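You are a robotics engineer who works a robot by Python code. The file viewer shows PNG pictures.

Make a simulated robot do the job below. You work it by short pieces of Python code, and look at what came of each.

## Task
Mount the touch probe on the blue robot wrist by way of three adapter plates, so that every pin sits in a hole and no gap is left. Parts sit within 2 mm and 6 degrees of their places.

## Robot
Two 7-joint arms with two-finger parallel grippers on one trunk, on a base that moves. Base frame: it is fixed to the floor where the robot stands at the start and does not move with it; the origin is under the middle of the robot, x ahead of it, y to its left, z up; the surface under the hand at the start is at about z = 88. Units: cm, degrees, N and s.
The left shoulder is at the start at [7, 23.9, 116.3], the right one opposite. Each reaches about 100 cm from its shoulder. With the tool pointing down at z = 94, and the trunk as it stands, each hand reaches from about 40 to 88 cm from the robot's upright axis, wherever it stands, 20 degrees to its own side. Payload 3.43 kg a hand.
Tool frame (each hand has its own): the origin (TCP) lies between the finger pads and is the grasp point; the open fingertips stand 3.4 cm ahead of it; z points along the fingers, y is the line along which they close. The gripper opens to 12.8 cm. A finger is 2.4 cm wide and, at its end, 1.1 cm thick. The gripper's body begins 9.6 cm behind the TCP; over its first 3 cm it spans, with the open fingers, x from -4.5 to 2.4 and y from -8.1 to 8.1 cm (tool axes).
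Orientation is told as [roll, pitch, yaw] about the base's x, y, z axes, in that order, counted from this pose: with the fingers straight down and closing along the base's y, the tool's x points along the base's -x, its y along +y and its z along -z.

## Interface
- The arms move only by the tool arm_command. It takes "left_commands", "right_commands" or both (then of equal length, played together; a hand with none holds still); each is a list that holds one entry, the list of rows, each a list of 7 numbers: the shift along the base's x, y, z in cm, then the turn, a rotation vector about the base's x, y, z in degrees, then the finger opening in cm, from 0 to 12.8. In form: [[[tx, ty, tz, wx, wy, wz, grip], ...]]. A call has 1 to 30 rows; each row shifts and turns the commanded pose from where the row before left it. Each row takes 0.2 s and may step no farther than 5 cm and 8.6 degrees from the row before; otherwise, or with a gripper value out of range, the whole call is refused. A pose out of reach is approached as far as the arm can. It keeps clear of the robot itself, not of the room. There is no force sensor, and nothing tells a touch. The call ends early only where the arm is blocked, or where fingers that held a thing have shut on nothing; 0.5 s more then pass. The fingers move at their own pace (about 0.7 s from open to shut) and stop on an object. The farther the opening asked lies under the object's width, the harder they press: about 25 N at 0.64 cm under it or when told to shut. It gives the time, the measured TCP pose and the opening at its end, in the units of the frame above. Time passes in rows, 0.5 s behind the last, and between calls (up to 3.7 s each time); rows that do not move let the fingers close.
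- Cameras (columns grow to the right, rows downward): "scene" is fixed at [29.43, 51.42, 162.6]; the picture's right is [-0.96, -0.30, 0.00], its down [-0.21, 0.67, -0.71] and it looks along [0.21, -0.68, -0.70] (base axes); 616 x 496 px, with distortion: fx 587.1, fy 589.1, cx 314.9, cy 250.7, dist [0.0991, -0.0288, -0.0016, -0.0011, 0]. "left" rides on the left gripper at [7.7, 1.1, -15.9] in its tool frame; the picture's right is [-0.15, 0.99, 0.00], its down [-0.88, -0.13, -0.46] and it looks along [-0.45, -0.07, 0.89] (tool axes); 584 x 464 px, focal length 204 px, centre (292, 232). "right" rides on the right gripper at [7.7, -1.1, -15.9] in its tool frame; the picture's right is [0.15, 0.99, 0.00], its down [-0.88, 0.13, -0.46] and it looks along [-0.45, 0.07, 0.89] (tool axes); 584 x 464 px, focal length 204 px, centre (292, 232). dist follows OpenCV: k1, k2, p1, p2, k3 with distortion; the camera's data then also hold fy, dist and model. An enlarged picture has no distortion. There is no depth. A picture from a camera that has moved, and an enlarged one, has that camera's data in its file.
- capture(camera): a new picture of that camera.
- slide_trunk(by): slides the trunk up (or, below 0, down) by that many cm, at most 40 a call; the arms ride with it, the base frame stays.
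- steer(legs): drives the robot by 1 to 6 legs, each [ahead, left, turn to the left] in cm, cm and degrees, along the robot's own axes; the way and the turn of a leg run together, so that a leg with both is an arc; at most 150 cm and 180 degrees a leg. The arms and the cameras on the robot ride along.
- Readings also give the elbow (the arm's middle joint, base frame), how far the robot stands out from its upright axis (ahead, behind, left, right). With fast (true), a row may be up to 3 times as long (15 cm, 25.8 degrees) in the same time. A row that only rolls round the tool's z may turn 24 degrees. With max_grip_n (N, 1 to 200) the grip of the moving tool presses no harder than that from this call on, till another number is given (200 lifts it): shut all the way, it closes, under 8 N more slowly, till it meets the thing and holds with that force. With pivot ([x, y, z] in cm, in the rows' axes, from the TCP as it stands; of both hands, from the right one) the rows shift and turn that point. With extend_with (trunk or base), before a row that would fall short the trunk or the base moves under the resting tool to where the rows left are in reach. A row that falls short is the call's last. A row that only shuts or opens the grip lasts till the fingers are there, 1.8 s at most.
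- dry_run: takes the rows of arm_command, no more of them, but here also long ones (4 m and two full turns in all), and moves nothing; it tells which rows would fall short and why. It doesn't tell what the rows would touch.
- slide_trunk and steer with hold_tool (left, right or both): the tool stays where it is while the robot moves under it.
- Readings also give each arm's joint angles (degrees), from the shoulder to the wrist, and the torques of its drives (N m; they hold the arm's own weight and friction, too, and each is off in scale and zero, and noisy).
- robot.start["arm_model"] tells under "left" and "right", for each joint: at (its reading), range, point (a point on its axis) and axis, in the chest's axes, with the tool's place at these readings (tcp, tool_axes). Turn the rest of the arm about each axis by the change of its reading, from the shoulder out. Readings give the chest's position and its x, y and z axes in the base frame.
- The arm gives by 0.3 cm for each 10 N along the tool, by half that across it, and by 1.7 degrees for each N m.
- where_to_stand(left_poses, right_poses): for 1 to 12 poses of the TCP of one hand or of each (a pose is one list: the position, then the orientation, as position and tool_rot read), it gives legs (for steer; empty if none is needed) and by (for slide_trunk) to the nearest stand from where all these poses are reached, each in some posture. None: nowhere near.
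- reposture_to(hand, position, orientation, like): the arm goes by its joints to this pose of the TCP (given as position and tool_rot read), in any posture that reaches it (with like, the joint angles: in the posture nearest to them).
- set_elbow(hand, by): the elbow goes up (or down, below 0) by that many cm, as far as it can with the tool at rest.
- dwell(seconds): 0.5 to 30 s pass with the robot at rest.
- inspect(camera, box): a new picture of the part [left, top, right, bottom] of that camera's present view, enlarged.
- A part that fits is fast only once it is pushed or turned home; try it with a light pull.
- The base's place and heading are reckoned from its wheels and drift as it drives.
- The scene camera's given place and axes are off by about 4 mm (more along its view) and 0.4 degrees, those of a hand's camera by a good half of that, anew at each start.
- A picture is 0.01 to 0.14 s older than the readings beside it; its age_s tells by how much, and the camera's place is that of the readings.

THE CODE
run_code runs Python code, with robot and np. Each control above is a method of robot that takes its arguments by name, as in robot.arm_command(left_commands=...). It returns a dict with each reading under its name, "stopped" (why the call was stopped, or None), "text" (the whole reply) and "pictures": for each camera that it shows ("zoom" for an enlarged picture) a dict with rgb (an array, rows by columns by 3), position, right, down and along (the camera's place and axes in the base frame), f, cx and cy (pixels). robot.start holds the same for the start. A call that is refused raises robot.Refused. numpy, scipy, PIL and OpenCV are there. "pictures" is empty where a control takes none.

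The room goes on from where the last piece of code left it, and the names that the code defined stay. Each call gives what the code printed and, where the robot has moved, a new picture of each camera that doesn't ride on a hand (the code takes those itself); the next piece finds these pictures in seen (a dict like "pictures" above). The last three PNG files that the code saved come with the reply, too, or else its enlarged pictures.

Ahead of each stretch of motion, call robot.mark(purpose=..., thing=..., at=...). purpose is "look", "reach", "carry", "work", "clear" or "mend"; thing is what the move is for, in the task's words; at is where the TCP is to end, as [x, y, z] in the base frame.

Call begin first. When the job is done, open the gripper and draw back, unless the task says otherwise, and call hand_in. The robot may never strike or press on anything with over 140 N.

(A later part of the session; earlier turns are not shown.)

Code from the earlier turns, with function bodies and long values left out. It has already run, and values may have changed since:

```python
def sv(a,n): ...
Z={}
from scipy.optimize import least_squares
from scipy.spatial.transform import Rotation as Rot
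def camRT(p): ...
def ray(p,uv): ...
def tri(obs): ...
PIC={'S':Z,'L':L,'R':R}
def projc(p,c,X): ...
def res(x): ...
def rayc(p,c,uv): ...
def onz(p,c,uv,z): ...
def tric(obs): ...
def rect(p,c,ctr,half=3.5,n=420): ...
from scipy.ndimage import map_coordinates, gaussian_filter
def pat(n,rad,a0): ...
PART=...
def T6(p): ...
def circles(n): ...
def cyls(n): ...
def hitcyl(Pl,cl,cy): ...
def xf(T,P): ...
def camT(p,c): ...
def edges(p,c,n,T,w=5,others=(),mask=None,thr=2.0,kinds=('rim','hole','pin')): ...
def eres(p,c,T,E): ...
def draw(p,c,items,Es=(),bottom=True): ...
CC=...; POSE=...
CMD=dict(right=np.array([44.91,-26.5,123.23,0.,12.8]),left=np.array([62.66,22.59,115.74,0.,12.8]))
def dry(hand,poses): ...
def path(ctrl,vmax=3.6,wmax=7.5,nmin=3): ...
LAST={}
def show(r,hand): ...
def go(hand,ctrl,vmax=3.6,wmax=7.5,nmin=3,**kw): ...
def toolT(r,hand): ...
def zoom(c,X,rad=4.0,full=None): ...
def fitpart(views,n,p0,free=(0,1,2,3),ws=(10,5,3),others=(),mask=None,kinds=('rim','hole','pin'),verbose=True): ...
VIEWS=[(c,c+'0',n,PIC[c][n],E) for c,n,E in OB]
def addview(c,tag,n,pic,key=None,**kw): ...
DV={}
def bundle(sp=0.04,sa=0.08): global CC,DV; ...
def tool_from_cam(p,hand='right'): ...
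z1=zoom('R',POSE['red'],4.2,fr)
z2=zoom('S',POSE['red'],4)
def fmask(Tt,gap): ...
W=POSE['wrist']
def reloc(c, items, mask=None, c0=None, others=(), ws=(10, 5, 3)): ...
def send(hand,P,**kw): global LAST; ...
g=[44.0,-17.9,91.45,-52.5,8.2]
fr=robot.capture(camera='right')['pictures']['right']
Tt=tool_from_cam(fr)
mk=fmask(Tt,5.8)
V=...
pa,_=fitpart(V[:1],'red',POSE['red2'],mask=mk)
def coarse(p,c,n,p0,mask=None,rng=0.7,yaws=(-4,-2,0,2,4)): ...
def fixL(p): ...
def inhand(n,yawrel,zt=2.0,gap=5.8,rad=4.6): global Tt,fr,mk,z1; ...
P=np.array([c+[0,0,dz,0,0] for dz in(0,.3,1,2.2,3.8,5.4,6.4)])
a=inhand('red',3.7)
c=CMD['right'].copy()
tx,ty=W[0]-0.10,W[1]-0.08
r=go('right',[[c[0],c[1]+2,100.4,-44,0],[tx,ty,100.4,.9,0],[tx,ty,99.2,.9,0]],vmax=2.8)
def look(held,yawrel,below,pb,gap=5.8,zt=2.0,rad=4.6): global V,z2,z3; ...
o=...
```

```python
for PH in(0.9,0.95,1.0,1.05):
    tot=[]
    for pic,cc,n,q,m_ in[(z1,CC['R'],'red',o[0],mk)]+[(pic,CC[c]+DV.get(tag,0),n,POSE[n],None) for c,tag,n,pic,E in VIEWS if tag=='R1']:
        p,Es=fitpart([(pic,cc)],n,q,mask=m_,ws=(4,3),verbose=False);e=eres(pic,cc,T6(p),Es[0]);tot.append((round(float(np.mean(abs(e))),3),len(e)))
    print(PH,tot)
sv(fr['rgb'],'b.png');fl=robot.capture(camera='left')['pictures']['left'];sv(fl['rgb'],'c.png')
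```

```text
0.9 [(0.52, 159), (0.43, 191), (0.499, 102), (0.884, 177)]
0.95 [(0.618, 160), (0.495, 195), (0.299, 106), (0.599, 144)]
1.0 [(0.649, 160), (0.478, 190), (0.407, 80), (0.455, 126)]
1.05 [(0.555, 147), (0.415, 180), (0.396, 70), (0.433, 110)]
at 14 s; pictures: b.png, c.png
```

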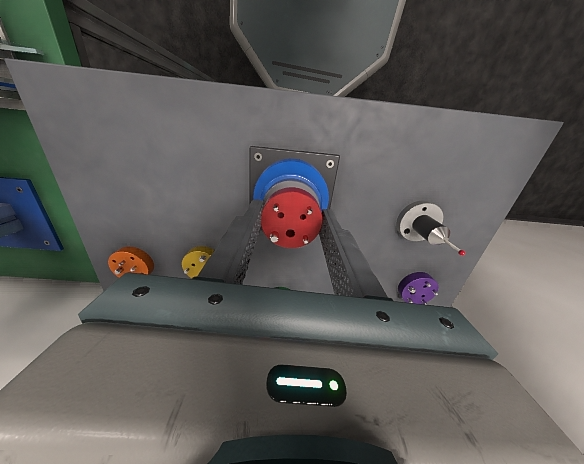

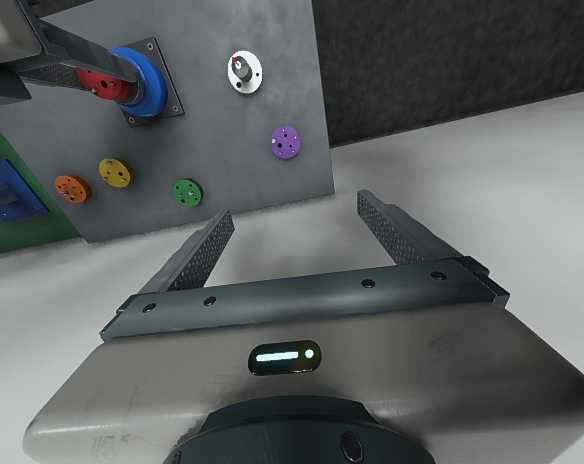

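```python
PH=1.0
PART['base']=dict(R=4.9,h=0.8,holes=[],pins=[],off=0)
_circ=circles;_cyls=cyls
SD,SR=4.42,0.48
def circles(n):
    if n=='base': return [('hole',a*SD,b*SD,0,SR,24) for a in(-1,1) for b in(-1,1)]
    return _circ(n)
def cyls(n):
    if n=='base': return [(0,0,0,3.0,5.0),(0,0,0,5.5,3.6)]
    return _cyls(n)
POSE['base']=np.array([W[0],W[1],88.65,W[3]])
VB=[(PIC[c]['wrist'],CC[c]+DV.get(c+'0',0)) for c in 'SLR']
for SD in(4.35,4.4,4.45):
  for SR in(.45,.48,.5):
    p,Es=fitpart(VB,'base',POSE['base'],ws=(4,3),verbose=False);e=np.concatenate([eres(*v,T6(p),E) for v,E in zip(VB,Es)]);print(SD,SR,p,len(e),np.mean(abs(e)).round(3))
```

```text
4.35 0.45 [45.07  -1.182 88.55   3.726  0.     0.   ] 112 1.109
4.35 0.48 [45.048 -1.174 88.584  3.898  0.     0.   ] 106 0.955
4.35 0.5 [45.05  -1.155 88.632  3.819  0.     0.   ] 108 1.063
4.4 0.45 [45.1   -1.171 88.689  3.737  0.     0.   ] 163 0.888
4.4 0.48 [45.102 -1.169 88.69   3.777  0.     0.   ] 166 0.717
4.4 0.5 [45.118 -1.174 88.686  3.789  0.     0.   ] 159 0.86
4.45 0.45 [45.122 -1.191 88.718  3.69   0.     0.   ] 166 0.874
4.45 0.48 [45.118 -1.192 88.708  3.686  0.     0.   ] 166 0.67
4.45 0.5 [45.112 -1.182 88.714  3.734  0.     0.   ] 162 0.853
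at 14 s; pictures: none, as the robot has not moved
```

```python
SD,SR=4.43,0.48;POSE['base'][2]=88.7
VIEWS+=[(c,c+'0','base',PIC[c]['wrist'],None) for c in 'SLR']
for _ in range(2):
    VIEWS=[(c,tag,n,pic,edges(pic,CC[c]+DV.get(tag,0),n,T6(POSE[n]),w=3)) for c,tag,n,pic,E in VIEWS]
    import io,contextlib
    with contextlib.redirect_stdout(io.StringIO()) if _==0 else contextlib.nullcontext(): bundle(0.1,0.12)
W=POSE['wrist']
def joint(held,yawrel,below,pb,static,gap=5.8,zt=2.0,rad=4.6,staticR=('probe','purple'),useL=True):
    global V,CS
    ph,ph6,_=inhand(held,yawrel,zt,gap,rad);m=ph[:3]-[0,0,1.5]
    z2=zoom('S',m,5.5);fl=robot.capture(camera='left')['pictures']['left'];z3=zoom('L',m,6.5,fl)
    CS=dict(R=CC['R'].copy(),L=CC['L'].copy(),S=CC['S'].copy())
    itR=[(zoom('R',POSE['base'][:3]+[-3,0,0],6,fr),'base',POSE['base'])]+[(zoom('R',POSE[n],4.6,fr),n,POSE[n]) for n in staticR]
    itL=[(zoom('L',POSE[n],7 if n=='base' else 4.6,fl),n,POSE[n]) for n in('base',)+tuple(static)]
    oth=[(held,T6(ph))]
    CS['R']=reloc('R',itR,mk,others=oth,ws=(14,8,4,3));CS['L']=reloc('L',itL,mk,others=oth,ws=(14,8,4,3))
    A=camT(z1,CS['R'])@np.linalg.inv(camT(z1,CC['R']));p=ph[:4].copy();p[:3]=xf(A,ph[:3])[0];m2=fmask(A@Tt,gap);print('R only',p)
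    V=dict(R=z1,S=z2,L=z3)
    for w in(5,3,3):
        oth=[(held,T6(p))]
        ob=[(c,V[c],None,edges(V[c],CS[c],held,T6(p),w=w,mask=m2)) for c in V if useL or c!='L']
        ob+=[(c,V[c],pb,edges(V[c],CS[c],below,T6(pb),w=w,mask=m2,others=oth)) for c in V]
        ob+=[(c,pic,q,edges(pic,CS[c],n,T6(q),w=w,mask=m2,others=oth)) for c,its in(('R',itR),('L',itL)) for pic,n,q in its]
        def f(x):
            C=dict(R=x[4:10],L=x[10:16],S=CC['S'])
            return np.concatenate([eres(pic,C[c],T6(x[:4] if q is None else q),E) for c,pic,q,E in ob]+[(x[4:10]-CC['R'])/.2,(x[10:]-CC['L'])/.2])
        so=least_squares(f,np.r_[p,CS['R'],CS['L']],loss='cauchy',f_scale=.8);p=so.x[:4];CS['R']=so.x[4:10];CS['L']=so.x[10:]
    print('joint',p,[(c,len(E),np.median(abs(eres(pic,CS[c],T6(p if q is None else q),E))).round(2).item()) for c,pic,q,E in ob if len(E)])
    need=np.r_[pb[0],pb[1],pb[2]+PART[held]['h'],pb[3]+PART[below]['off']]-p;need[3]=(need[3]+180)%360-180;print('need',need)
    sv(np.hstack([draw(V[c],CS[c],[(held,T6(p)),(below,T6(pb))])[:464] for c in V]),'a.png');return p,need
p,need=joint('red',2.9,'wrist',W,('green','yellow','purple','probe'))
```

```text
rms 0.30860598952047186
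S [ 0.154 -0.423  0.374  0.231  0.154 -0.23 ]
L [ 0.143  0.193 -0.151 -0.194  0.186 -0.02 ]
R [ 0.005 -0.165  0.354  0.123  0.046  0.175]
base [45.089 -1.218 88.644  3.735]
green [ 64.552  -0.058  89.321 -44.039]
probe [ 46.033  17.384  88.963 -44.946]
purple [ 57.704  22.439  89.324 -71.931]
red [ 43.92  -18.172  89.318 -50.616]
wrist [45.097 -1.22  93.952  3.559]
yellow [ 58.372 -13.139  89.318  76.742]
L0 [ 0.037  0.044 -0.038 -0.067  0.065 -0.009]
R0 [ 0.01   0.002 -0.036  0.029 -0.042  0.065]
R1 [-0.008 -0.043  0.153  0.017  0.069 -0.001]
 tool(cam) [44.991 -1.111 99.452] [-0.058 -0.169  0.777]
red [45.045 -1.123 97.461  3.766  0.     0.   ] pts [162] med res 0.39
red [45.057 -1.122 97.433  3.907  0.58  -0.393] pts [162] med res 0.35
 in tool [-0.048 -0.011  1.991] [0.067 0.166 2.989]
 in tool [-0.06  -0.01   2.019] [ 0.619 -0.266  3.127]
reloc R [ 0.032 -0.069  0.011  0.02  -0.133 -0.064] [48, 107, 147] 0.46
reloc L [ 0.025  0.061 -0.088 -0.072 -0.059 -0.032] [61, 200, 153, 224, 117] 0.35
R only [44.985 -1.146 97.416  3.766]
joint [45.055 -1.169 97.295  3.791] [('R', 163, 0.57), ('S', 67, 0.6), ('L', 57, 0.39), ('R', 19, 0.63), ('S', 27, 0.56), ('L', 7, 0.89), ('R', 48, 0.44), ('R', 107, 0.57), ('R', 140, 0.32), ('L', 61, 0.36), ('L', 200, 0.46), ('L', 153, 0.41), ('L', 224, 0.33), ('L', 117, 0.17)]
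need [ 0.042 -0.051 -1.743 -0.232]
at 14 s; pictures: a.png
```

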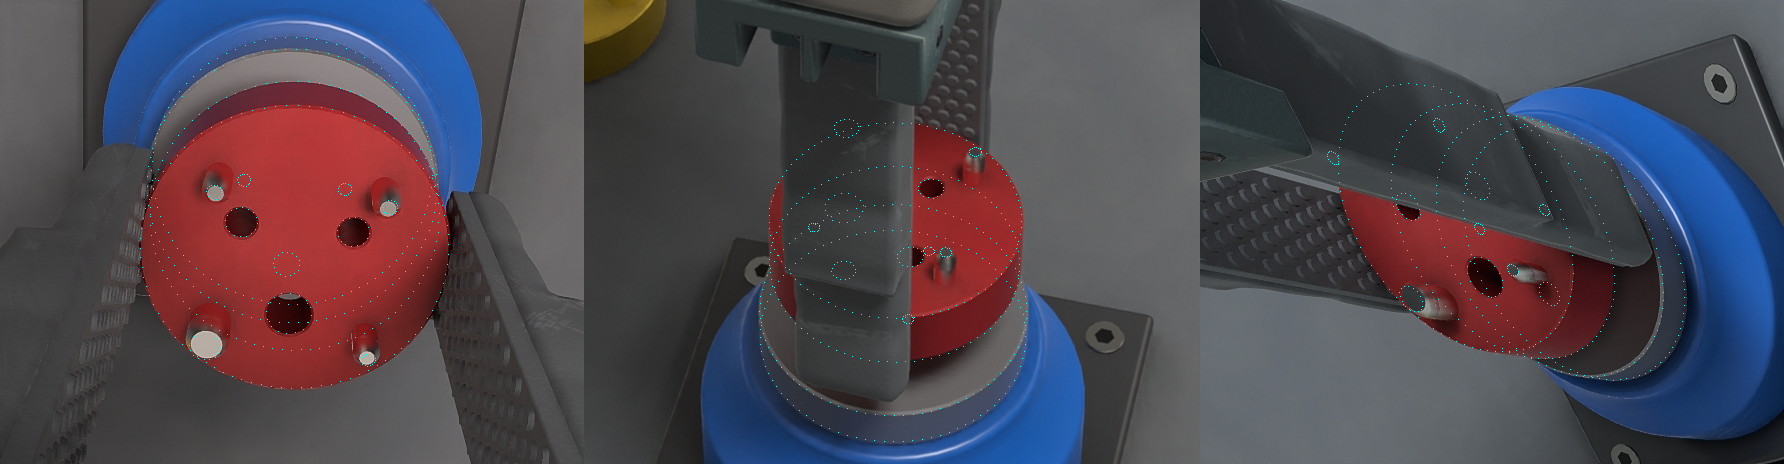

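```python
c=CMD['right'].copy();d=np.array([.05,-.05,0,-.2,0])
robot.mark(purpose='carry',thing='red adapter plate',at=[float(c[0]+d[0]),float(c[1]+d[1]),97.4])
r=send('right',np.array([c]+[c+d+[0,0,-dz,0,0] for dz in(.3,.6,.9,1.2)]))
p,need=joint('red',2.9,'wrist',W,('green','yellow','purple','probe'))
```

```text
t 15.0 stopped None cmd [45.064 -1.309 98.     0.7    0.   ]
 pos [45.03, -1.34, 98.02] rot [-0.1, -0.1, 0.8] gap 5.69 elbow [47.42, -34.89, 126.21]
 q [104.4, 18.9, -96.7, 121.0, -79.5, 81.5, -80.3] tau [21.48, 1.05, 9.68, -1.17, 0.16, 0.07, 0.0] chest [0.54, 0.13, 116.29] base [-0.36, -0.01, 0.1]
 tool(cam) [45.212 -1.139 98.168] [-0.018 -0.133  0.713]
red [45.267 -1.148 96.17   3.691  0.     0.   ] pts [164] med res 0.36
red [45.276 -1.147 96.148  3.829  0.58  -0.244] pts [164] med res 0.35
 in tool [-0.05  -0.01   1.998] [0.024 0.132 2.978]
 in tool [-0.059 -0.009  2.02 ] [ 0.587 -0.15   3.114]
reloc R [ 0.068 -0.197 -0.035  0.013 -0.179 -0.096] [48, 107, 140] 0.46
reloc L [ 0.006  0.051 -0.098 -0.078 -0.053 -0.033] [61, 200, 156, 224, 117] 0.35
R only [45.072 -1.173 96.109  3.691]
joint [45.132 -1.193 95.998  3.723] [('R', 162, 0.54), ('S', 66, 0.49), ('L', 49, 0.41), ('R', 19, 0.65), ('S', 26, 0.65), ('L', 8, 0.85), ('R', 48, 0.49), ('R', 106, 0.51), ('R', 80, 0.3), ('L', 61, 0.3), ('L', 200, 0.43), ('L', 156, 0.41), ('L', 224, 0.34), ('L', 117, 0.17)]
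need [-0.036 -0.027 -0.445 -0.164]
at 15 s; pictures: scene, a.png
```

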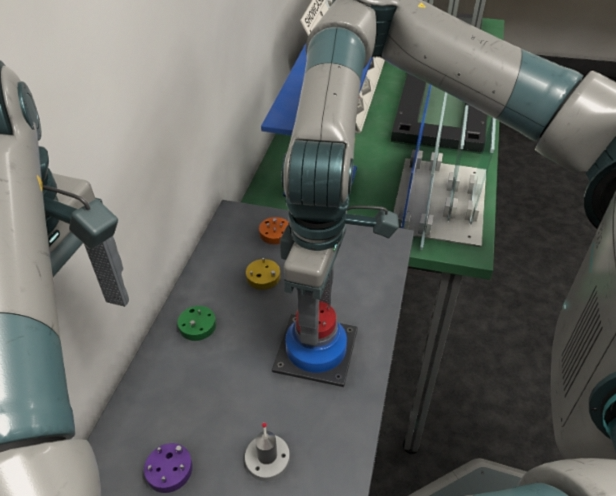

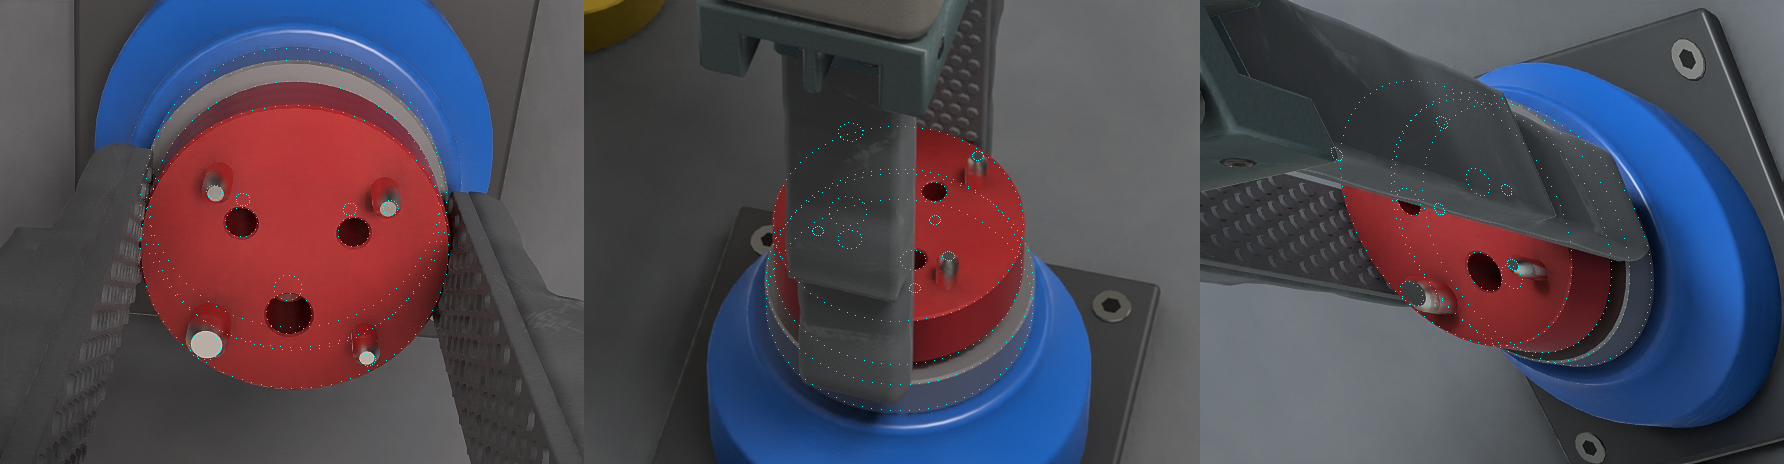

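```python
c=CMD['right'].copy();d=np.array([-.03,-.02,0,0,0])
robot.mark(purpose='work',thing='red adapter plate',at=[float(c[0]+d[0]),float(c[1]+d[1]),97.3])
r=send('right',np.array([c]+[c+d+[0,0,-dz,0,0] for dz in(.3,.55,.72)]))
p,need=joint('red',2.9,'wrist',W,('green','yellow','purple','probe'))
```

```text
t 15.7 stopped None cmd [45.034 -1.329 97.28   0.7    0.   ]
 pos [44.92, -1.31, 97.74] rot [-0.1, -0.3, 0.8] gap 5.69 elbow [47.71, -34.62, 126.04]
 q [104.0, 18.9, -96.9, 121.2, -80.2, 81.3, -79.9] tau [19.8, -0.9, 6.86, -1.07, 0.41, -0.22, 0.11] chest [0.51, 0.13, 116.31] base [-0.36, -0.01, 0.1]
 tool(cam) [45.027 -1.179 97.779] [-0.097 -0.302  0.792]
red [45.089 -1.187 95.789  3.846  0.     0.   ] pts [162] med res 0.54
red [45.117 -1.183 95.727  3.826 -0.093 -0.643] pts [164] med res 0.52
 in tool [-0.051 -0.005  1.99 ] [0.113 0.296 3.054]
 in tool [-0.079 -0.001  2.052] [-0.023 -0.339  3.034]
reloc R [ 0.076 -0.105  0.023 -0.035 -0.146  0.025] [48, 106, 98] 0.52
reloc L [ 0.018  0.066 -0.082 -0.062 -0.051 -0.03 ] [59, 200, 153, 224, 117] 0.35
R only [45.013 -1.171 95.725  3.846]
joint [45.072 -1.185 95.613  3.712] [('R', 159, 0.62), ('S', 65, 0.62), ('L', 47, 0.47), ('R', 18, 0.76), ('S', 26, 0.61), ('L', 7, 0.8), ('R', 48, 0.47), ('R', 106, 0.54), ('R', 71, 0.3), ('L', 59, 0.3), ('L', 200, 0.44), ('L', 153, 0.41), ('L', 224, 0.31), ('L', 117, 0.19)]
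need [ 0.025 -0.035 -0.061 -0.153]
at 16 s; pictures: scene, a.png
```

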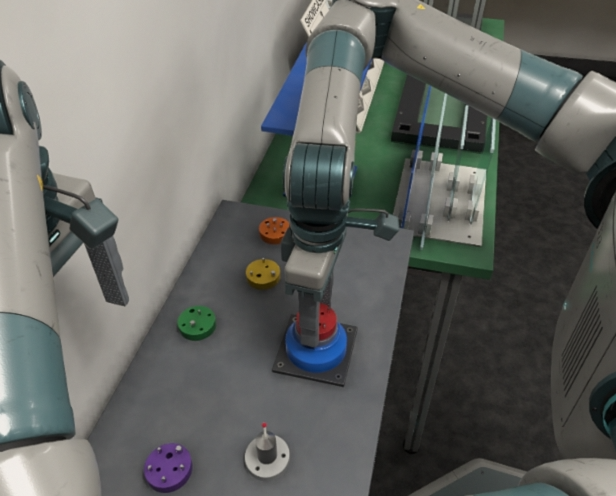

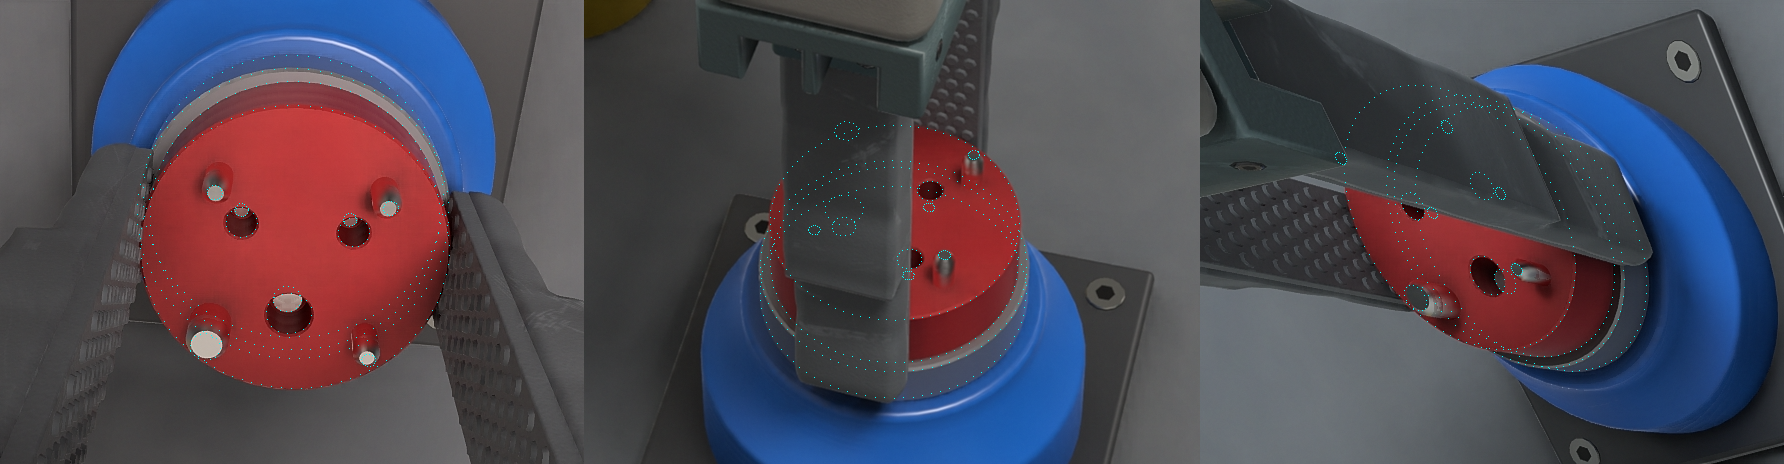

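```python
c=CMD['right'].copy()
robot.mark(purpose='work',thing='red adapter plate',at=[float(c[0]),float(c[1]),97.7])
r=send('right',np.array([c,c+[0,0,-.15,0,0],c+[0,0,-.3,0,0]]))
p,need=joint('red',2.9,'wrist',W,('green','yellow','purple','probe'))
c=CMD['right'].copy()
r=send('right',np.array([c]+[c+[0,0,dz,0,0] for dz in(.45,.8,.95)]))
p,need=joint('red',2.9,'wrist',W,('green','yellow','purple','probe'))
```

```text
t 16.4 stopped None cmd [45.034 -1.329 96.98   0.7    0.   ]
 pos [44.93, -1.3, 97.74] rot [-0.1, -0.2, 0.8] gap 5.69 elbow [47.78, -35.0, 125.9]
 q [103.9, 18.8, -96.9, 121.1, -80.2, 81.4, -80.1] tau [16.74, -0.83, 5.01, -0.6, 0.11, -0.65, -0.04] chest [0.46, 0.06, 116.29] base [-0.36, -0.01, 0.1]
 tool(cam) [45.029 -1.181 97.774] [-0.103 -0.27   0.794]
red [45.097 -1.19  95.768  3.799  0.     0.   ] pts [163] med res 0.57
red [45.105 -1.19  95.747  3.814  0.1   -0.567] pts [169] med res 0.49
 in tool [-0.059 -0.007  2.007] [0.117 0.264 3.006]
 in tool [-0.067 -0.007  2.027] [ 0.179 -0.308  3.02 ]
reloc R [ 0.082 -0.099  0.021 -0.029 -0.154  0.025] [48, 107, 95] 0.48
reloc L [ 0.096  0.073 -0.11   0.102  0.032 -0.02 ] [62, 200, 154, 224, 117] 0.35
R only [45.023 -1.171 95.707  3.799]
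joint [45.072 -1.184 95.611  3.701] [('R', 164, 0.68), ('S', 65, 0.54), ('L', 43, 0.45), ('R', 19, 0.77), ('S', 26, 0.63), ('L', 9, 0.7), ('R', 48, 0.46), ('R', 106, 0.56), ('R', 70, 0.3), ('L', 62, 0.37), ('L', 200, 0.44), ('L', 153, 0.38), ('L', 224, 0.3), ('L', 115, 0.18)]
need [ 0.024 -0.035 -0.059 -0.142]
t 17.3 stopped None cmd [45.034 -1.329 97.93   0.7    0.   ]
 pos [44.97, -1.37, 97.76] rot [-0.1, -0.1, 0.8] gap 5.69 elbow [47.66, -34.69, 125.92]
 q [104.2, 18.9, -96.6, 121.1, -79.8, 81.6, -80.1] tau [23.73, 0.78, 9.41, -2.04, 0.34, -0.24, -0.07] chest [0.54, -0.02, 116.28] base [-0.36, -0.01, 0.1]
 tool(cam) [45.212 -1.22  97.997] [-0.049 -0.132  0.692]
red [45.258 -1.231 96.018  3.683  0.     0.   ] pts [165] med res 0.42
red [45.273 -1.229 95.983  3.78   0.455 -0.509] pts [165] med res 0.37
 in tool [-0.041 -0.01   1.979] [0.056 0.13  2.991]
 in tool [-0.056 -0.008  2.014] [ 0.476 -0.409  3.085]
reloc R [ 0.145 -0.208 -0.084 -0.042 -0.15  -0.082] [48, 107, 136] 0.46
reloc L [ 0.101  0.02  -0.097  0.083 -0.    -0.097] [61, 200, 152, 224, 116] 0.35
R only [45.035 -1.172 96.003  3.683]
joint [45.096 -1.193 95.879  3.69 ] [('R', 164, 0.59), ('S', 63, 0.57), ('L', 44, 0.43), ('R', 18, 0.74), ('S', 25, 0.67), ('L', 9, 0.72), ('R', 48, 0.45), ('R', 105, 0.51), ('R', 76, 0.35), ('L', 61, 0.32), ('L', 200, 0.42), ('L', 152, 0.4), ('L', 224, 0.32), ('L', 115, 0.19)]
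need [ 0.001 -0.027 -0.327 -0.131]
at 17 s; pictures: scene, a.png
```

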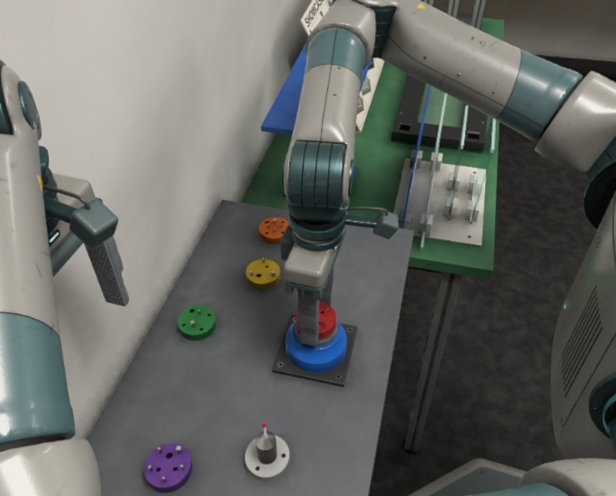

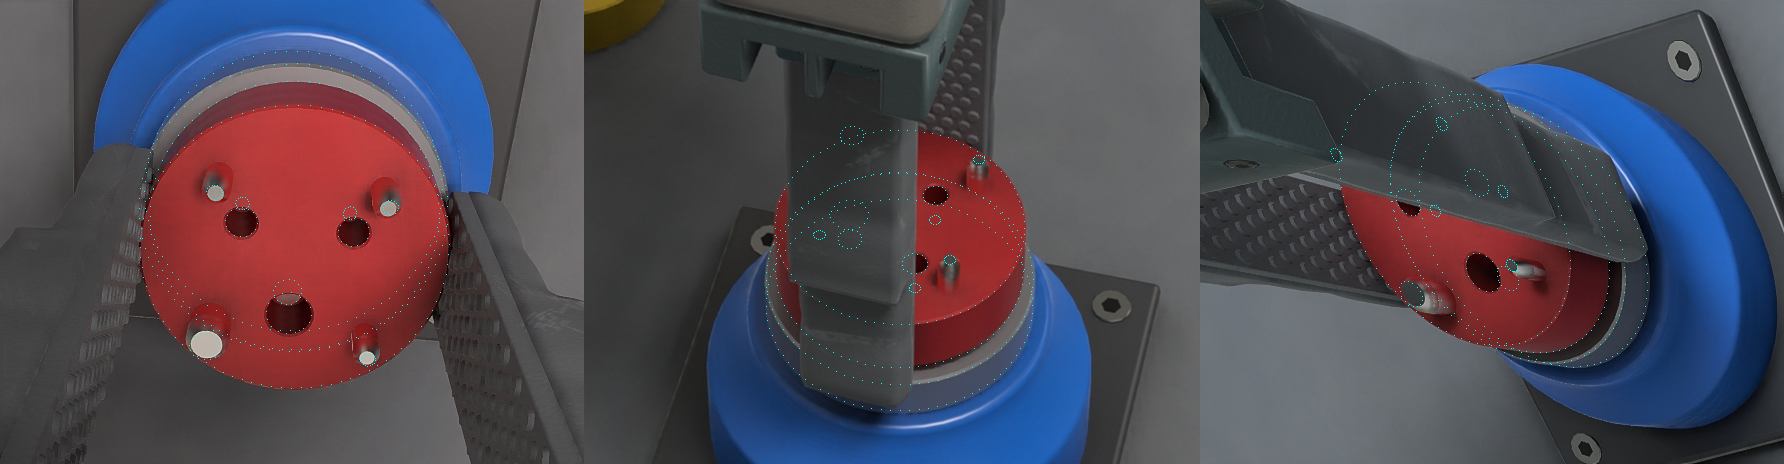

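```python
c=CMD['right'].copy()
robot.mark(purpose='work',thing='red adapter plate',at=[float(c[0]),float(c[1]),97.5])
r=send('right',np.array([c,c+[0,0,-.25,0,0],c+[0,0,-.48,0,0]]))
c=CMD['right'].copy()
robot.mark(purpose='clear',thing='red adapter plate',at=[float(c[0]),float(c[1]),97.5])
r=send('right',np.array([c,np.r_[c[:4],8.2]]))
G=POSE['green'];g=[float(G[0]-.08),float(G[1]-.1),91.5,-2,8.2]
robot.mark(purpose='reach',thing='green adapter plate',at=g[:3])
r=go('right',[[c[0],c[1],102,0,8.2],[g[0],g[1],100,-2,8.2],g],vmax=3.2)
def atpart(n,key=None,gap=8.2):
    global fr,Tt,mk
    q=POSE[key or n];fr=robot.capture(camera='right')['pictures']['right'];Tt=tool_from_cam(fr);mk=fmask(Tt,gap)
    z=zoom('R',q,5.5,fr);p,Es=fitpart([(z,CC['R'])],n,coarse(z,CC['R'],n,q,mk),mask=mk,ws=(6,4,3))
    print(' in tool',xf(np.linalg.inv(Tt),p[:3])[0]);return draw(z,CC['R'],[(n,T6(p))])
im=atpart('green')
def placed(n,q0,static,msk=None):
    fl=robot.capture(camera='left')['pictures']['left']
    cl=reloc('L',[(zoom('L',POSE[k],7 if k=='base' else 4.6,fl),k,POSE[k]) for k in('base',)+tuple(static)],msk,others=[(n,T6(q0))],ws=(14,8,4,3))
    V=[(zoom('S',q0-[0,0,1.5,0],5.5),CC['S']),(zoom('L',q0-[0,0,1.5,0],7.5,fl),cl)]
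    p,_=fitpart(V,n,q0,ws=(6,4,3));fitpart(V,n,p,ws=(3,),free=range(6));print('expected',q0)
    return p[:4],np.hstack([draw(*v,[(n,T6(p))])[:464] for v in V])
POSE['redP'],im2=placed('red',W+[0,0,1.6,0],('yellow','purple','probe'),mk)
sv(np.hstack([im,im2]),'a.png')
```

```text
t 18.0 stopped None cmd [45.034 -1.329 97.45   0.7    0.   ]
 pos [45.13, -1.28, 97.66] rot [-0.2, 0.0, 0.8] gap 5.69 elbow [47.42, -34.94, 125.74]
 q [103.9, 18.8, -96.8, 121.0, -80.1, 81.6, -80.1] tau [21.9, 1.01, 8.83, -1.74, -0.21, -0.42, -0.04] chest [0.53, -0.03, 116.29] base [-0.36, -0.01, 0.1]
t 18.7 stopped None cmd [45.034 -1.329 97.45   0.7    8.2  ]
 pos [45.01, -1.21, 97.53] rot [-0.2, 0.0, 0.8] gap 8.2 elbow [47.59, -34.74, 125.82]
 q [103.8, 18.7, -96.9, 120.8, -80.1, 81.6, -80.2] tau [21.62, 0.56, 8.77, -0.85, 0.04, -0.07, 0.09] chest [0.53, -0.01, 116.29] base [-0.36, -0.01, 0.1]
t 21.4 stopped None cmd [64.472 -0.158 91.5   -2.     8.2  ]
 pos [64.52, 0.09, 91.42] rot [0.0, 0.2, -1.9] gap 8.2 elbow [49.48, -30.21, 119.67]
 q [95.4, 12.6, -100.0, 83.0, -83.7, 81.9, -108.6] tau [26.43, 2.39, 8.88, -0.59, 0.15, 0.12, 0.14] chest [0.56, 0.02, 116.29] base [-0.36, -0.01, 0.1]
 tool(cam) [64.707  0.185 91.517] [ 0.08   0.181 -2.07 ]
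green [ 64.601  -0.098  89.291 -44.166   0.      0.   ] pts [197] med res 0.59
 in tool [ 0.089 -0.29   2.226]
reloc L [ 0.084  0.012 -0.127  0.044  0.025 -0.084] [61, 151, 224, 115] 0.29
red [45.116 -1.191 95.581  3.835  0.     0.   ] pts [188, 186] med res 0.44
red [45.115 -1.197 95.577  3.788 -0.536  0.161] pts [189, 186] med res 0.36
expected [45.097 -1.22  95.552  3.559]
at 21 s; pictures: scene, a.png
```

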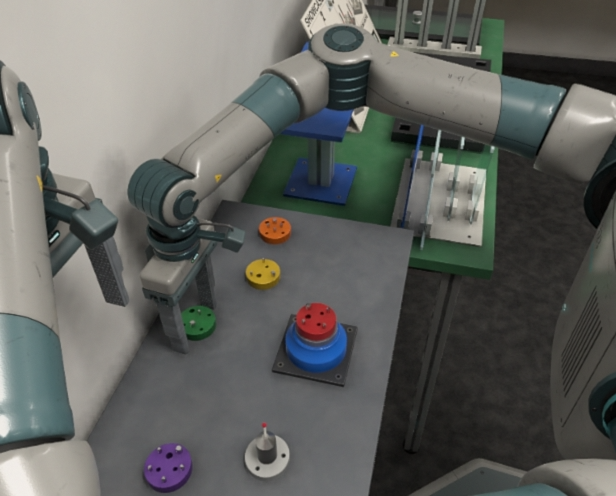

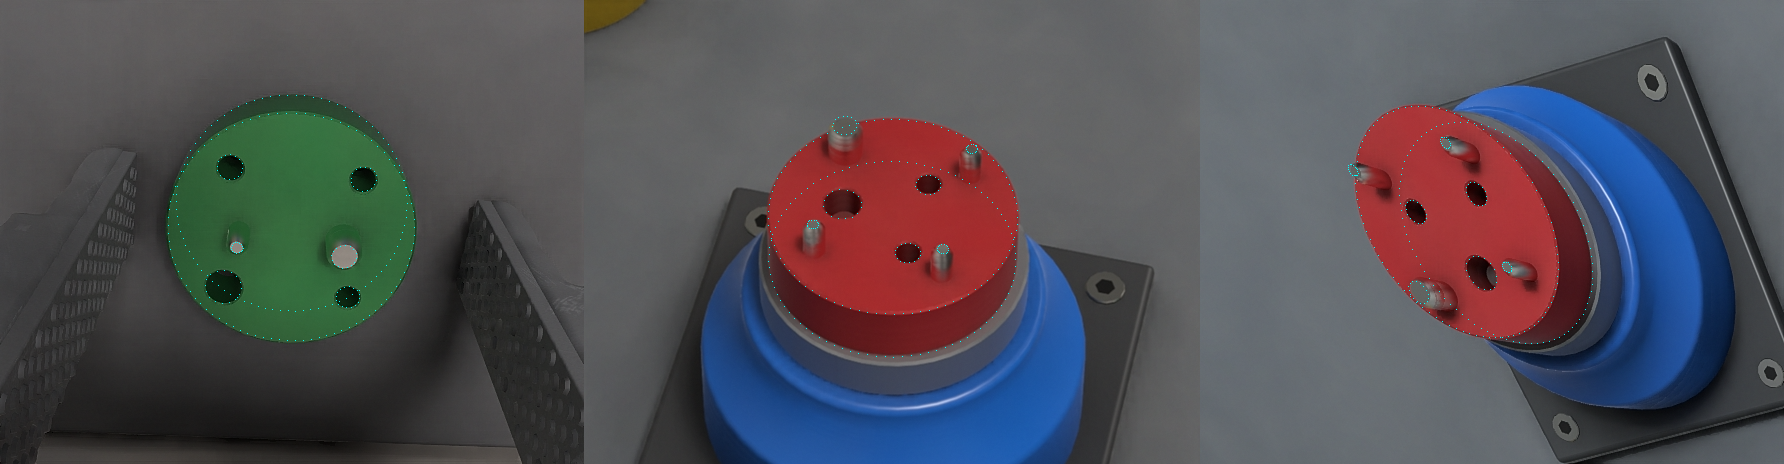

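```python
c=CMD['right'].copy();g=c+[-.1,-.27,-.2,0,0]
robot.mark(purpose='reach',thing='green adapter plate',at=[float(v) for v in g[:3]])
r=send('right',np.array([c,np.r_[g[:4],7.4],np.r_[g[:4],0],np.r_[g[:4],0]]))
a=inhand('green',-42.1)
sv(draw(z1,CC['R'],[('green',T6(a[1]))],a[2]),'a.png')
```

```text
t 22.4 stopped None cmd [64.372 -0.428 91.3   -2.     0.   ]
 pos [64.42, -0.19, 91.47] rot [0.1, 0.0, -1.9] gap 5.65 elbow [49.36, -30.43, 119.8]
 q [95.4, 13.1, -100.0, 83.7, -84.0, 81.7, -108.4] tau [24.52, 1.74, 7.17, -0.01, 0.18, 0.84, -0.01] chest [0.55, 0.03, 116.28] base [-0.36, -0.01, 0.1]
 tool(cam) [64.607 -0.03  91.637] [ 0.119 -0.109 -2.019]
green [ 64.558  -0.007  89.365 -44.459   0.      0.   ] pts [158] med res 0.61
green [ 64.57   -0.005  89.339 -44.497  -0.195  -0.322] pts [156] med res 0.63
 in tool [0.054 0.017 2.272] [ -0.161  -0.    -42.44 ]
 in tool [0.042 0.019 2.298] [ -0.074  -0.367 -42.478]
at 22 s; pictures: scene, a.png
```

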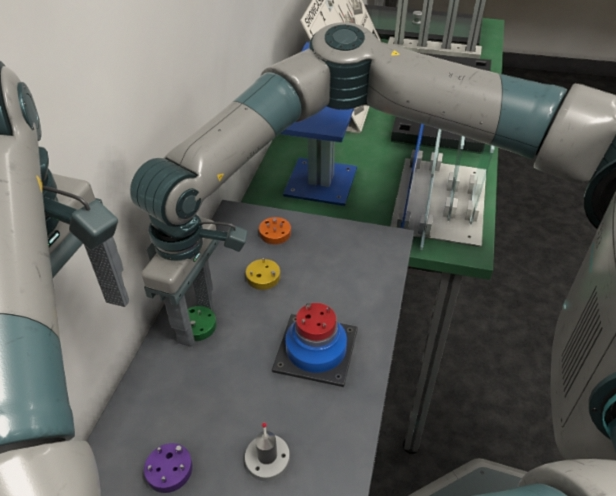

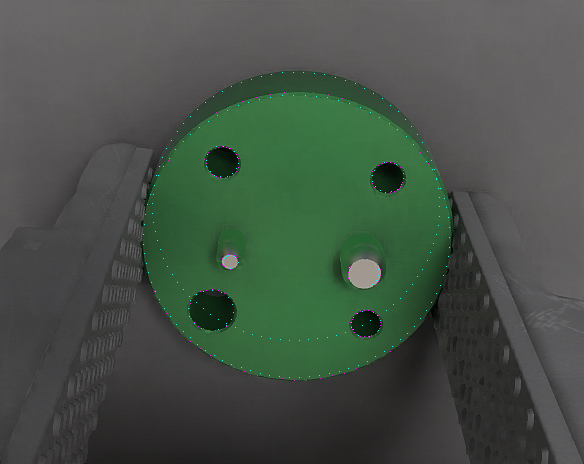

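```python
def freegeo(pic,cc,n,q,msk=None):
    p,Es=fitpart([(pic,cc)],n,q,mask=msk,ws=(6,4,3),kinds=('rim',),free=(0,1,2),verbose=False);T=T6(p);out=[]
    E=edges(pic,cc,n,T,w=7,mask=msk,kinds=('hole',));iT=np.linalg.inv(T)
    for x,y,b in PART[n]['holes']:
        e=E[np.linalg.norm(E[:,:2]-[x,y],axis=1)<.5]
        if len(e)<14: continue
        pts=np.array([xf(iT,onz(pic,cc,uv,p[2]))[0,:2] for uv in e[:,3:5]])
        so=least_squares(lambda v:np.linalg.norm(pts-v[:2],axis=1)-v[2],[x,y,.35],loss='cauchy',f_scale=.02);out.append((np.hypot(*so.x[:2]).round(3).item(),so.x[2].round(3).item()))
    print(n,p[:3],out);return p
pg=freegeo(z1,CC['R'],'green',a[0],mk);print(xf(np.linalg.inv(Tt),pg[:3]))
for c_,tag,n,pic,E in VIEWS:
    if PART[n]['holes']: freegeo(pic,CC[c_]+DV.get(tag,0),n,POSE[n])
```

```text
green [64.417 -0.013 89.703] [(2.091, 0.443), (2.09, 0.288), (2.099, 0.295), (2.107, 0.295)]
[[0.194 0.006 1.934]]
red [ 43.782 -17.486  90.059] [(1.189, 0.426), (1.197, 0.279)]
green [64.183  0.473 90.093] [(2.09, 0.43), (2.098, 0.281), (2.091, 0.283), (2.092, 0.281)]
yellow [ 58.053 -12.423  90.147] [(1.197, 0.428), (1.189, 0.278)]
probe [45.889 17.686 89.596] [(2.099, 0.29), (2.109, 0.292)]
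purple [57.454 22.685 89.976] [(1.194, 0.436), (1.201, 0.287), (1.194, 0.286)]
red [ 44.049 -17.703  89.805] [(1.192, 0.428), (1.202, 0.278), (1.191, 0.28)]
green [64.461  0.177 89.76 ] [(2.091, 0.431), (2.091, 0.286), (2.097, 0.285), (2.097, 0.284)]
yellow [ 58.335 -12.726  89.808] [(1.201, 0.429), (1.187, 0.278)]
probe [46.012 17.373 88.865] [(2.14, 0.456), (2.126, 0.314)]
purple [57.724 22.438 89.258] [(1.208, 0.461), (1.197, 0.303), (1.224, 0.307)]
red [ 43.918 -18.18   89.378] [(1.205, 0.455), (1.206, 0.3), (1.215, 0.299)]
yellow [ 58.199 -13.264  89.743] [(1.198, 0.439), (1.199, 0.286)]
probe [45.963 16.987 89.387] [(2.098, 0.435), (2.099, 0.286)]
purple [57.542 22.059 89.713] [(1.198, 0.434), (1.198, 0.28), (1.193, 0.281)]
red [ 43.881 -18.135  89.482] [(1.191, 0.441), (1.197, 0.289), (1.193, 0.293)]
green [64.211 -0.23  89.632] [(2.078, 0.428), (2.078, 0.277), (2.092, 0.279), (2.104, 0.28)]
at 22 s; pictures: none, as the robot has not moved
```

```python
RO=2.10
PART['red']['pins']=pat(4,RO,-45);PART['green']['holes']=pat(4,RO,0);PART['yellow']['pins']=pat(3,RO,90);PART['purple']['pins']=pat(5,RO,-36);PART['probe']['holes']=pat(3,RO,0)
def _circ(n):
    P=PART[n];c=[('rim',0,0,-0.03,P['R']-0.005,72)]
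    c+=[('hole',x,y,0,0.437 if b else 0.287,24) for x,y,b in P['holes']]
    c+=[('pin',x,y,PH,0.28 if b else 0.135,16) for x,y,b in P['pins']]
    return c
for _ in range(3):
    VIEWS=[(c_,tag,n,pic,edges(pic,CC[c_]+DV.get(tag,0),n,T6(POSE[n]),w=4 if _==0 else 3)) for c_,tag,n,pic,E in VIEWS]
    with contextlib.redirect_stdout(io.StringIO()) if _<2 else contextlib.nullcontext(): bundle(0.1,0.12)
W=POSE['wrist']
a=inhand('green',-42.1)
POSE['redP'],im2=placed('red',W+[0,0,1.6,0],('yellow','purple','probe'),mk)
sv(np.hstack([draw(z1,CC['R'],[('green',T6(a[1]))],a[2]),im2]),'a.png')
```

```text
rms 0.23621151863222678
S [ 0.178 -0.496  0.622  0.227  0.171 -0.263]
L [ 0.035  0.159 -0.173 -0.152  0.197 -0.03 ]
R [ 0.077 -0.171  0.314  0.101 -0.031  0.132]
base [45.04  -1.252 88.817  3.744]
green [ 64.423  -0.087  89.472 -44.038]
probe [ 45.972  17.287  89.109 -44.94 ]
purple [ 57.595  22.326  89.484 -71.916]
red [ 43.88  -18.133  89.479 -50.657]
wrist [45.042 -1.252 94.095  3.701]
yellow [ 58.272 -13.113  89.473  76.898]
L0 [ 0.011  0.04  -0.042 -0.057  0.068 -0.013]
R0 [ 0.019 -0.01   0.013  0.043  0.033  0.08 ]
R1 [ 0.003 -0.029  0.038 -0.001 -0.049 -0.02 ]
 tool(cam) [64.607 -0.03  91.637] [ 0.119 -0.109 -2.019]
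green [ 64.411   0.027  89.694 -44.397   0.      0.   ] pts [176] med res 0.24
green [ 64.433   0.029  89.643 -44.378   0.021  -0.702] pts [174] med res 0.18
 in tool [0.201 0.046 1.942] [ -0.161  -0.    -42.378]
 in tool [0.18  0.049 1.994] [  0.345  -0.487 -42.36 ]
reloc L [-0.057  0.072 -0.017 -0.037 -0.098 -0.092] [59, 161, 224, 117] 0.38
red [45.072 -1.243 95.689  3.857  0.     0.   ] pts [196, 193] med res 0.29
red [45.072 -1.246 95.686  3.826 -0.544  0.235] pts [196, 193] med res 0.26
expected [45.042 -1.252 95.695  3.701]
at 22 s; pictures: a.png
```

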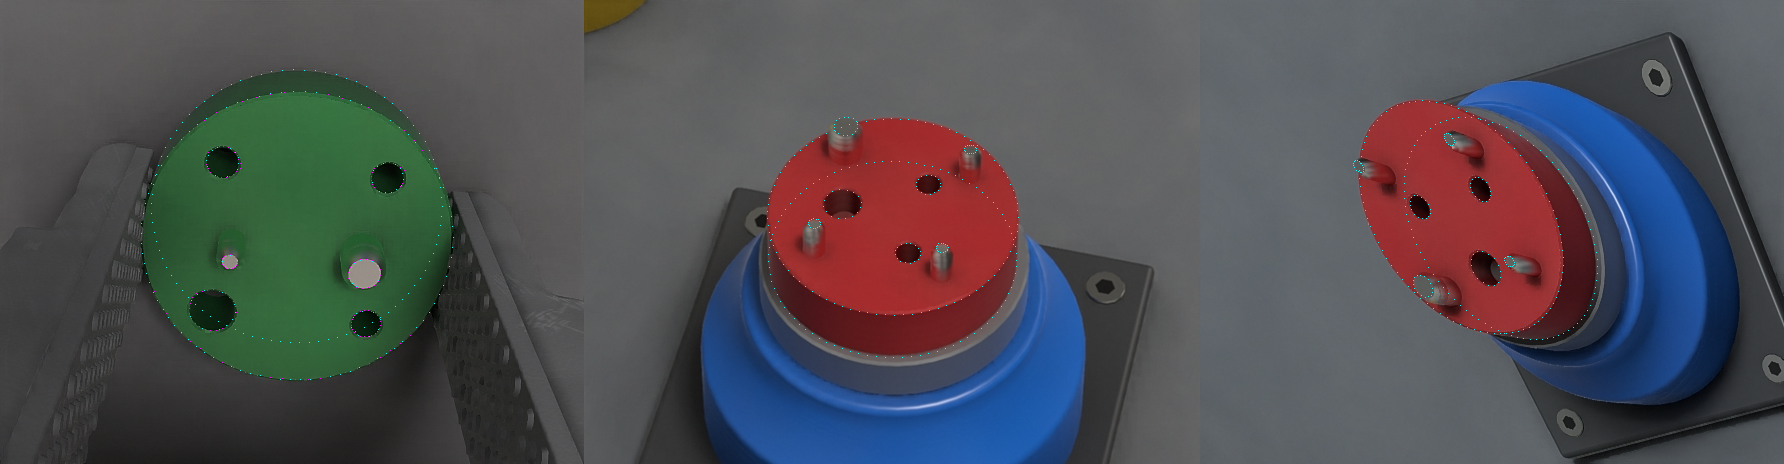

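```python
def carry(t,ztop,vmax=3.0,yaw1=None):
    c=CMD['right'].copy();P0=np.array([c+[0,0,dz,0,0] for dz in(0,.4,1.2)]);s_=P0[-1]
    P=path([s_,[c[0],c[1],ztop,c[3] if yaw1 is None else yaw1,0],[t[0],t[1],ztop,t[3],0],list(t)+[0]],vmax)
    return send('right',np.vstack([P0,P[1:]]))
t=[45.25,-1.34,100.7,1.2]
robot.mark(purpose='carry',thing='green adapter plate',at=[t[0],t[1],99.2])
r=carry(t,102.3)
if not r['stopped']: p,need=joint('green',-42.4,'red',POSE['redP'],('yellow','purple','probe'))
```

```text
t 25.6 stopped None cmd [ 45.25  -1.34 100.7    1.2    0.  ]
 pos [45.35, -1.31, 100.5] rot [-0.2, 0.0, 1.4] gap 5.65 elbow [46.9, -34.99, 128.25]
 q [106.9, 19.0, -95.2, 119.6, -76.1, 82.8, -82.4] tau [22.53, 1.51, 8.5, -1.42, 0.2, 0.06, 0.13] chest [0.5, 0.09, 116.13] base [-0.36, -0.01, 0.1]
 tool(cam) [ 45.479  -1.151 100.622] [-0.209 -0.122  1.238]
green [ 45.278  -1.119  98.687 -41.071   0.      0.   ] pts [171] med res 0.34
green [ 45.306  -1.114  98.621 -41.15   -0.284  -0.933] pts [168] med res 0.25
 in tool [0.204 0.043 1.935] [  0.072   0.231 -42.309]
 in tool [0.176 0.048 2.   ] [  0.472  -0.658 -42.392]
reloc R [ 0.058 -0.071 -0.228  0.045 -0.141 -0.104] [48, 106, 195] 0.32
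reloc L [ 0.094  0.11  -0.089 -0.054 -0.093 -0.135] [59, 161, 224, 117] 0.41
R only [ 45.098  -1.141  98.851 -41.071]
joint [ 45.175  -1.203  98.695 -41.094] [('R', 167, 0.29), ('S', 72, 0.2), ('L', 49, 0.16), ('R', 26, 0.13), ('S', 19, 0.22), ('L', 8, 0.38), ('R', 48, 0.67), ('R', 104, 0.21), ('R', 159, 0.22), ('L', 59, 0.48), ('L', 161, 0.29), ('L', 224, 0.38), ('L', 117, 0.55)]
need [-0.103 -0.04  -1.406 -0.049]
at 26 s; pictures: scene, a.png
```

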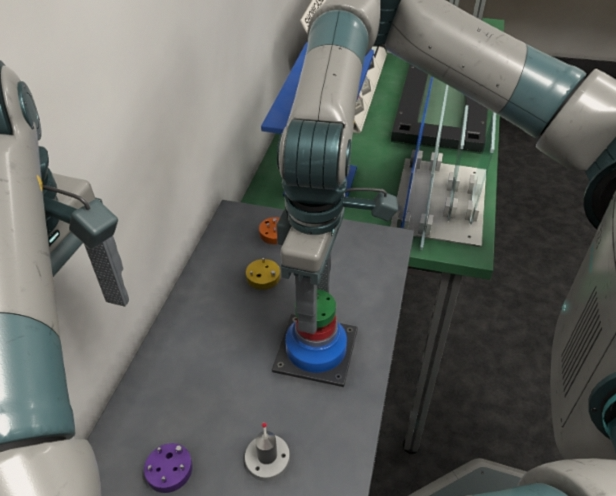

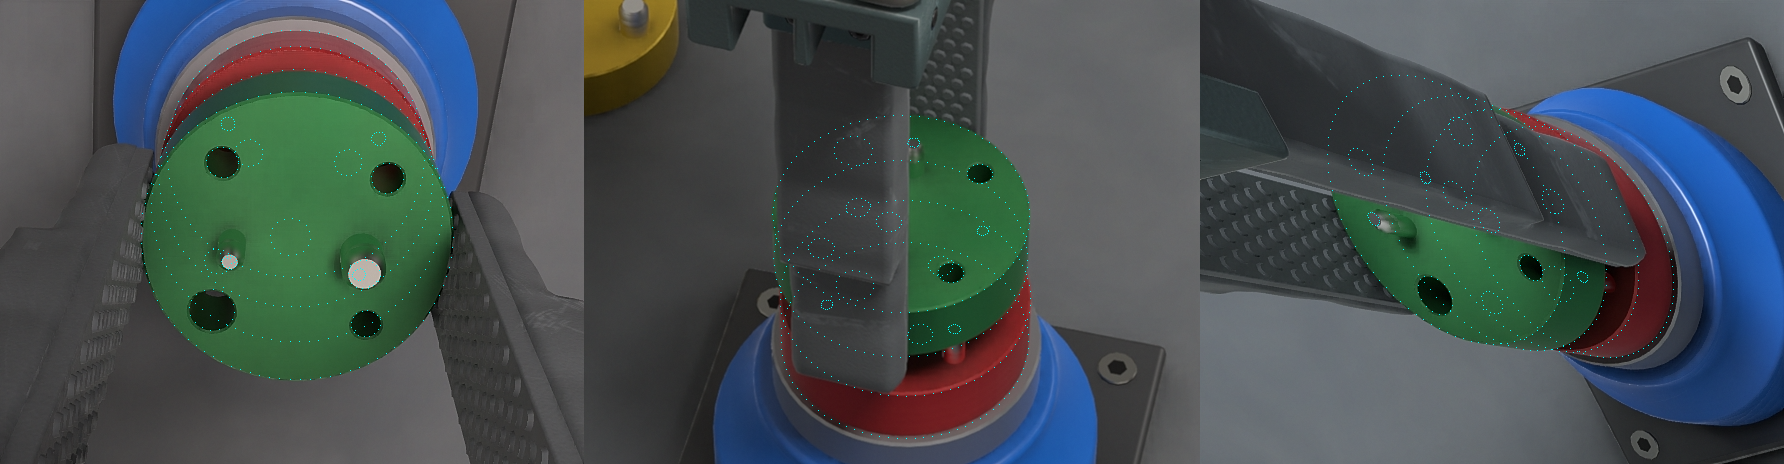

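```python
def seat(need,thing,extra=0.22):
    c=CMD['right'].copy();d=np.array([need[0],need[1],0,need[3],0]);D=-need[2]+extra
    robot.mark(purpose='carry',thing=thing,at=[float(c[0]+d[0]),float(c[1]+d[1]),float(c[2]-D)])
    return send('right',np.array([c]+[c+d+[0,0,-D*f,0,0] for f in(.1,.25,.45,.65,.85,1)]))
r=seat(need,'green adapter plate')
p,need=joint('green',-42.4,'red',POSE['redP'],('yellow','purple','probe'))
```

```text
t 27.0 stopped None cmd [45.147 -1.38  99.074  1.151  0.   ]
 pos [45.2, -1.22, 99.3] rot [-0.2, 0.0, 1.4] gap 5.65 elbow [47.09, -34.61, 127.1]
 q [105.6, 19.0, -96.0, 120.3, -77.8, 82.1, -81.7] tau [21.79, 1.32, 8.48, -1.65, 0.11, -0.05, -0.01] chest [0.49, 0.1, 116.13] base [-0.36, -0.01, 0.1]
 tool(cam) [45.263 -1.209 99.371] [-0.24  -0.043  1.4  ]
green [ 45.065  -1.179  97.431 -40.864   0.      0.   ] pts [161] med res 0.41
green [ 45.089  -1.173  97.373 -41.014  -0.486  -0.887] pts [161] med res 0.3
 in tool [0.199 0.043 1.94 ] [  0.149   0.193 -42.263]
 in tool [0.175 0.049 1.998] [  0.364  -0.794 -42.418]
reloc R [ 0.055 -0.054 -0.095  0.027 -0.136  0.015] [48, 105, 150] 0.31
reloc L [ 0.099  0.109 -0.084 -0.055 -0.094 -0.135] [59, 162, 224, 117] 0.38
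R only [ 44.965  -1.186  97.487 -40.864]
joint [ 45.026  -1.222  97.357 -41.05 ] [('R', 154, 0.44), ('S', 72, 0.22), ('L', 46, 0.18), ('R', 48, 0.64), ('R', 104, 0.2), ('R', 143, 0.27), ('L', 59, 0.49), ('L', 161, 0.27), ('L', 224, 0.34), ('L', 117, 0.48)]
need [ 0.047 -0.021 -0.068 -0.093]
at 27 s; pictures: scene, a.png
```

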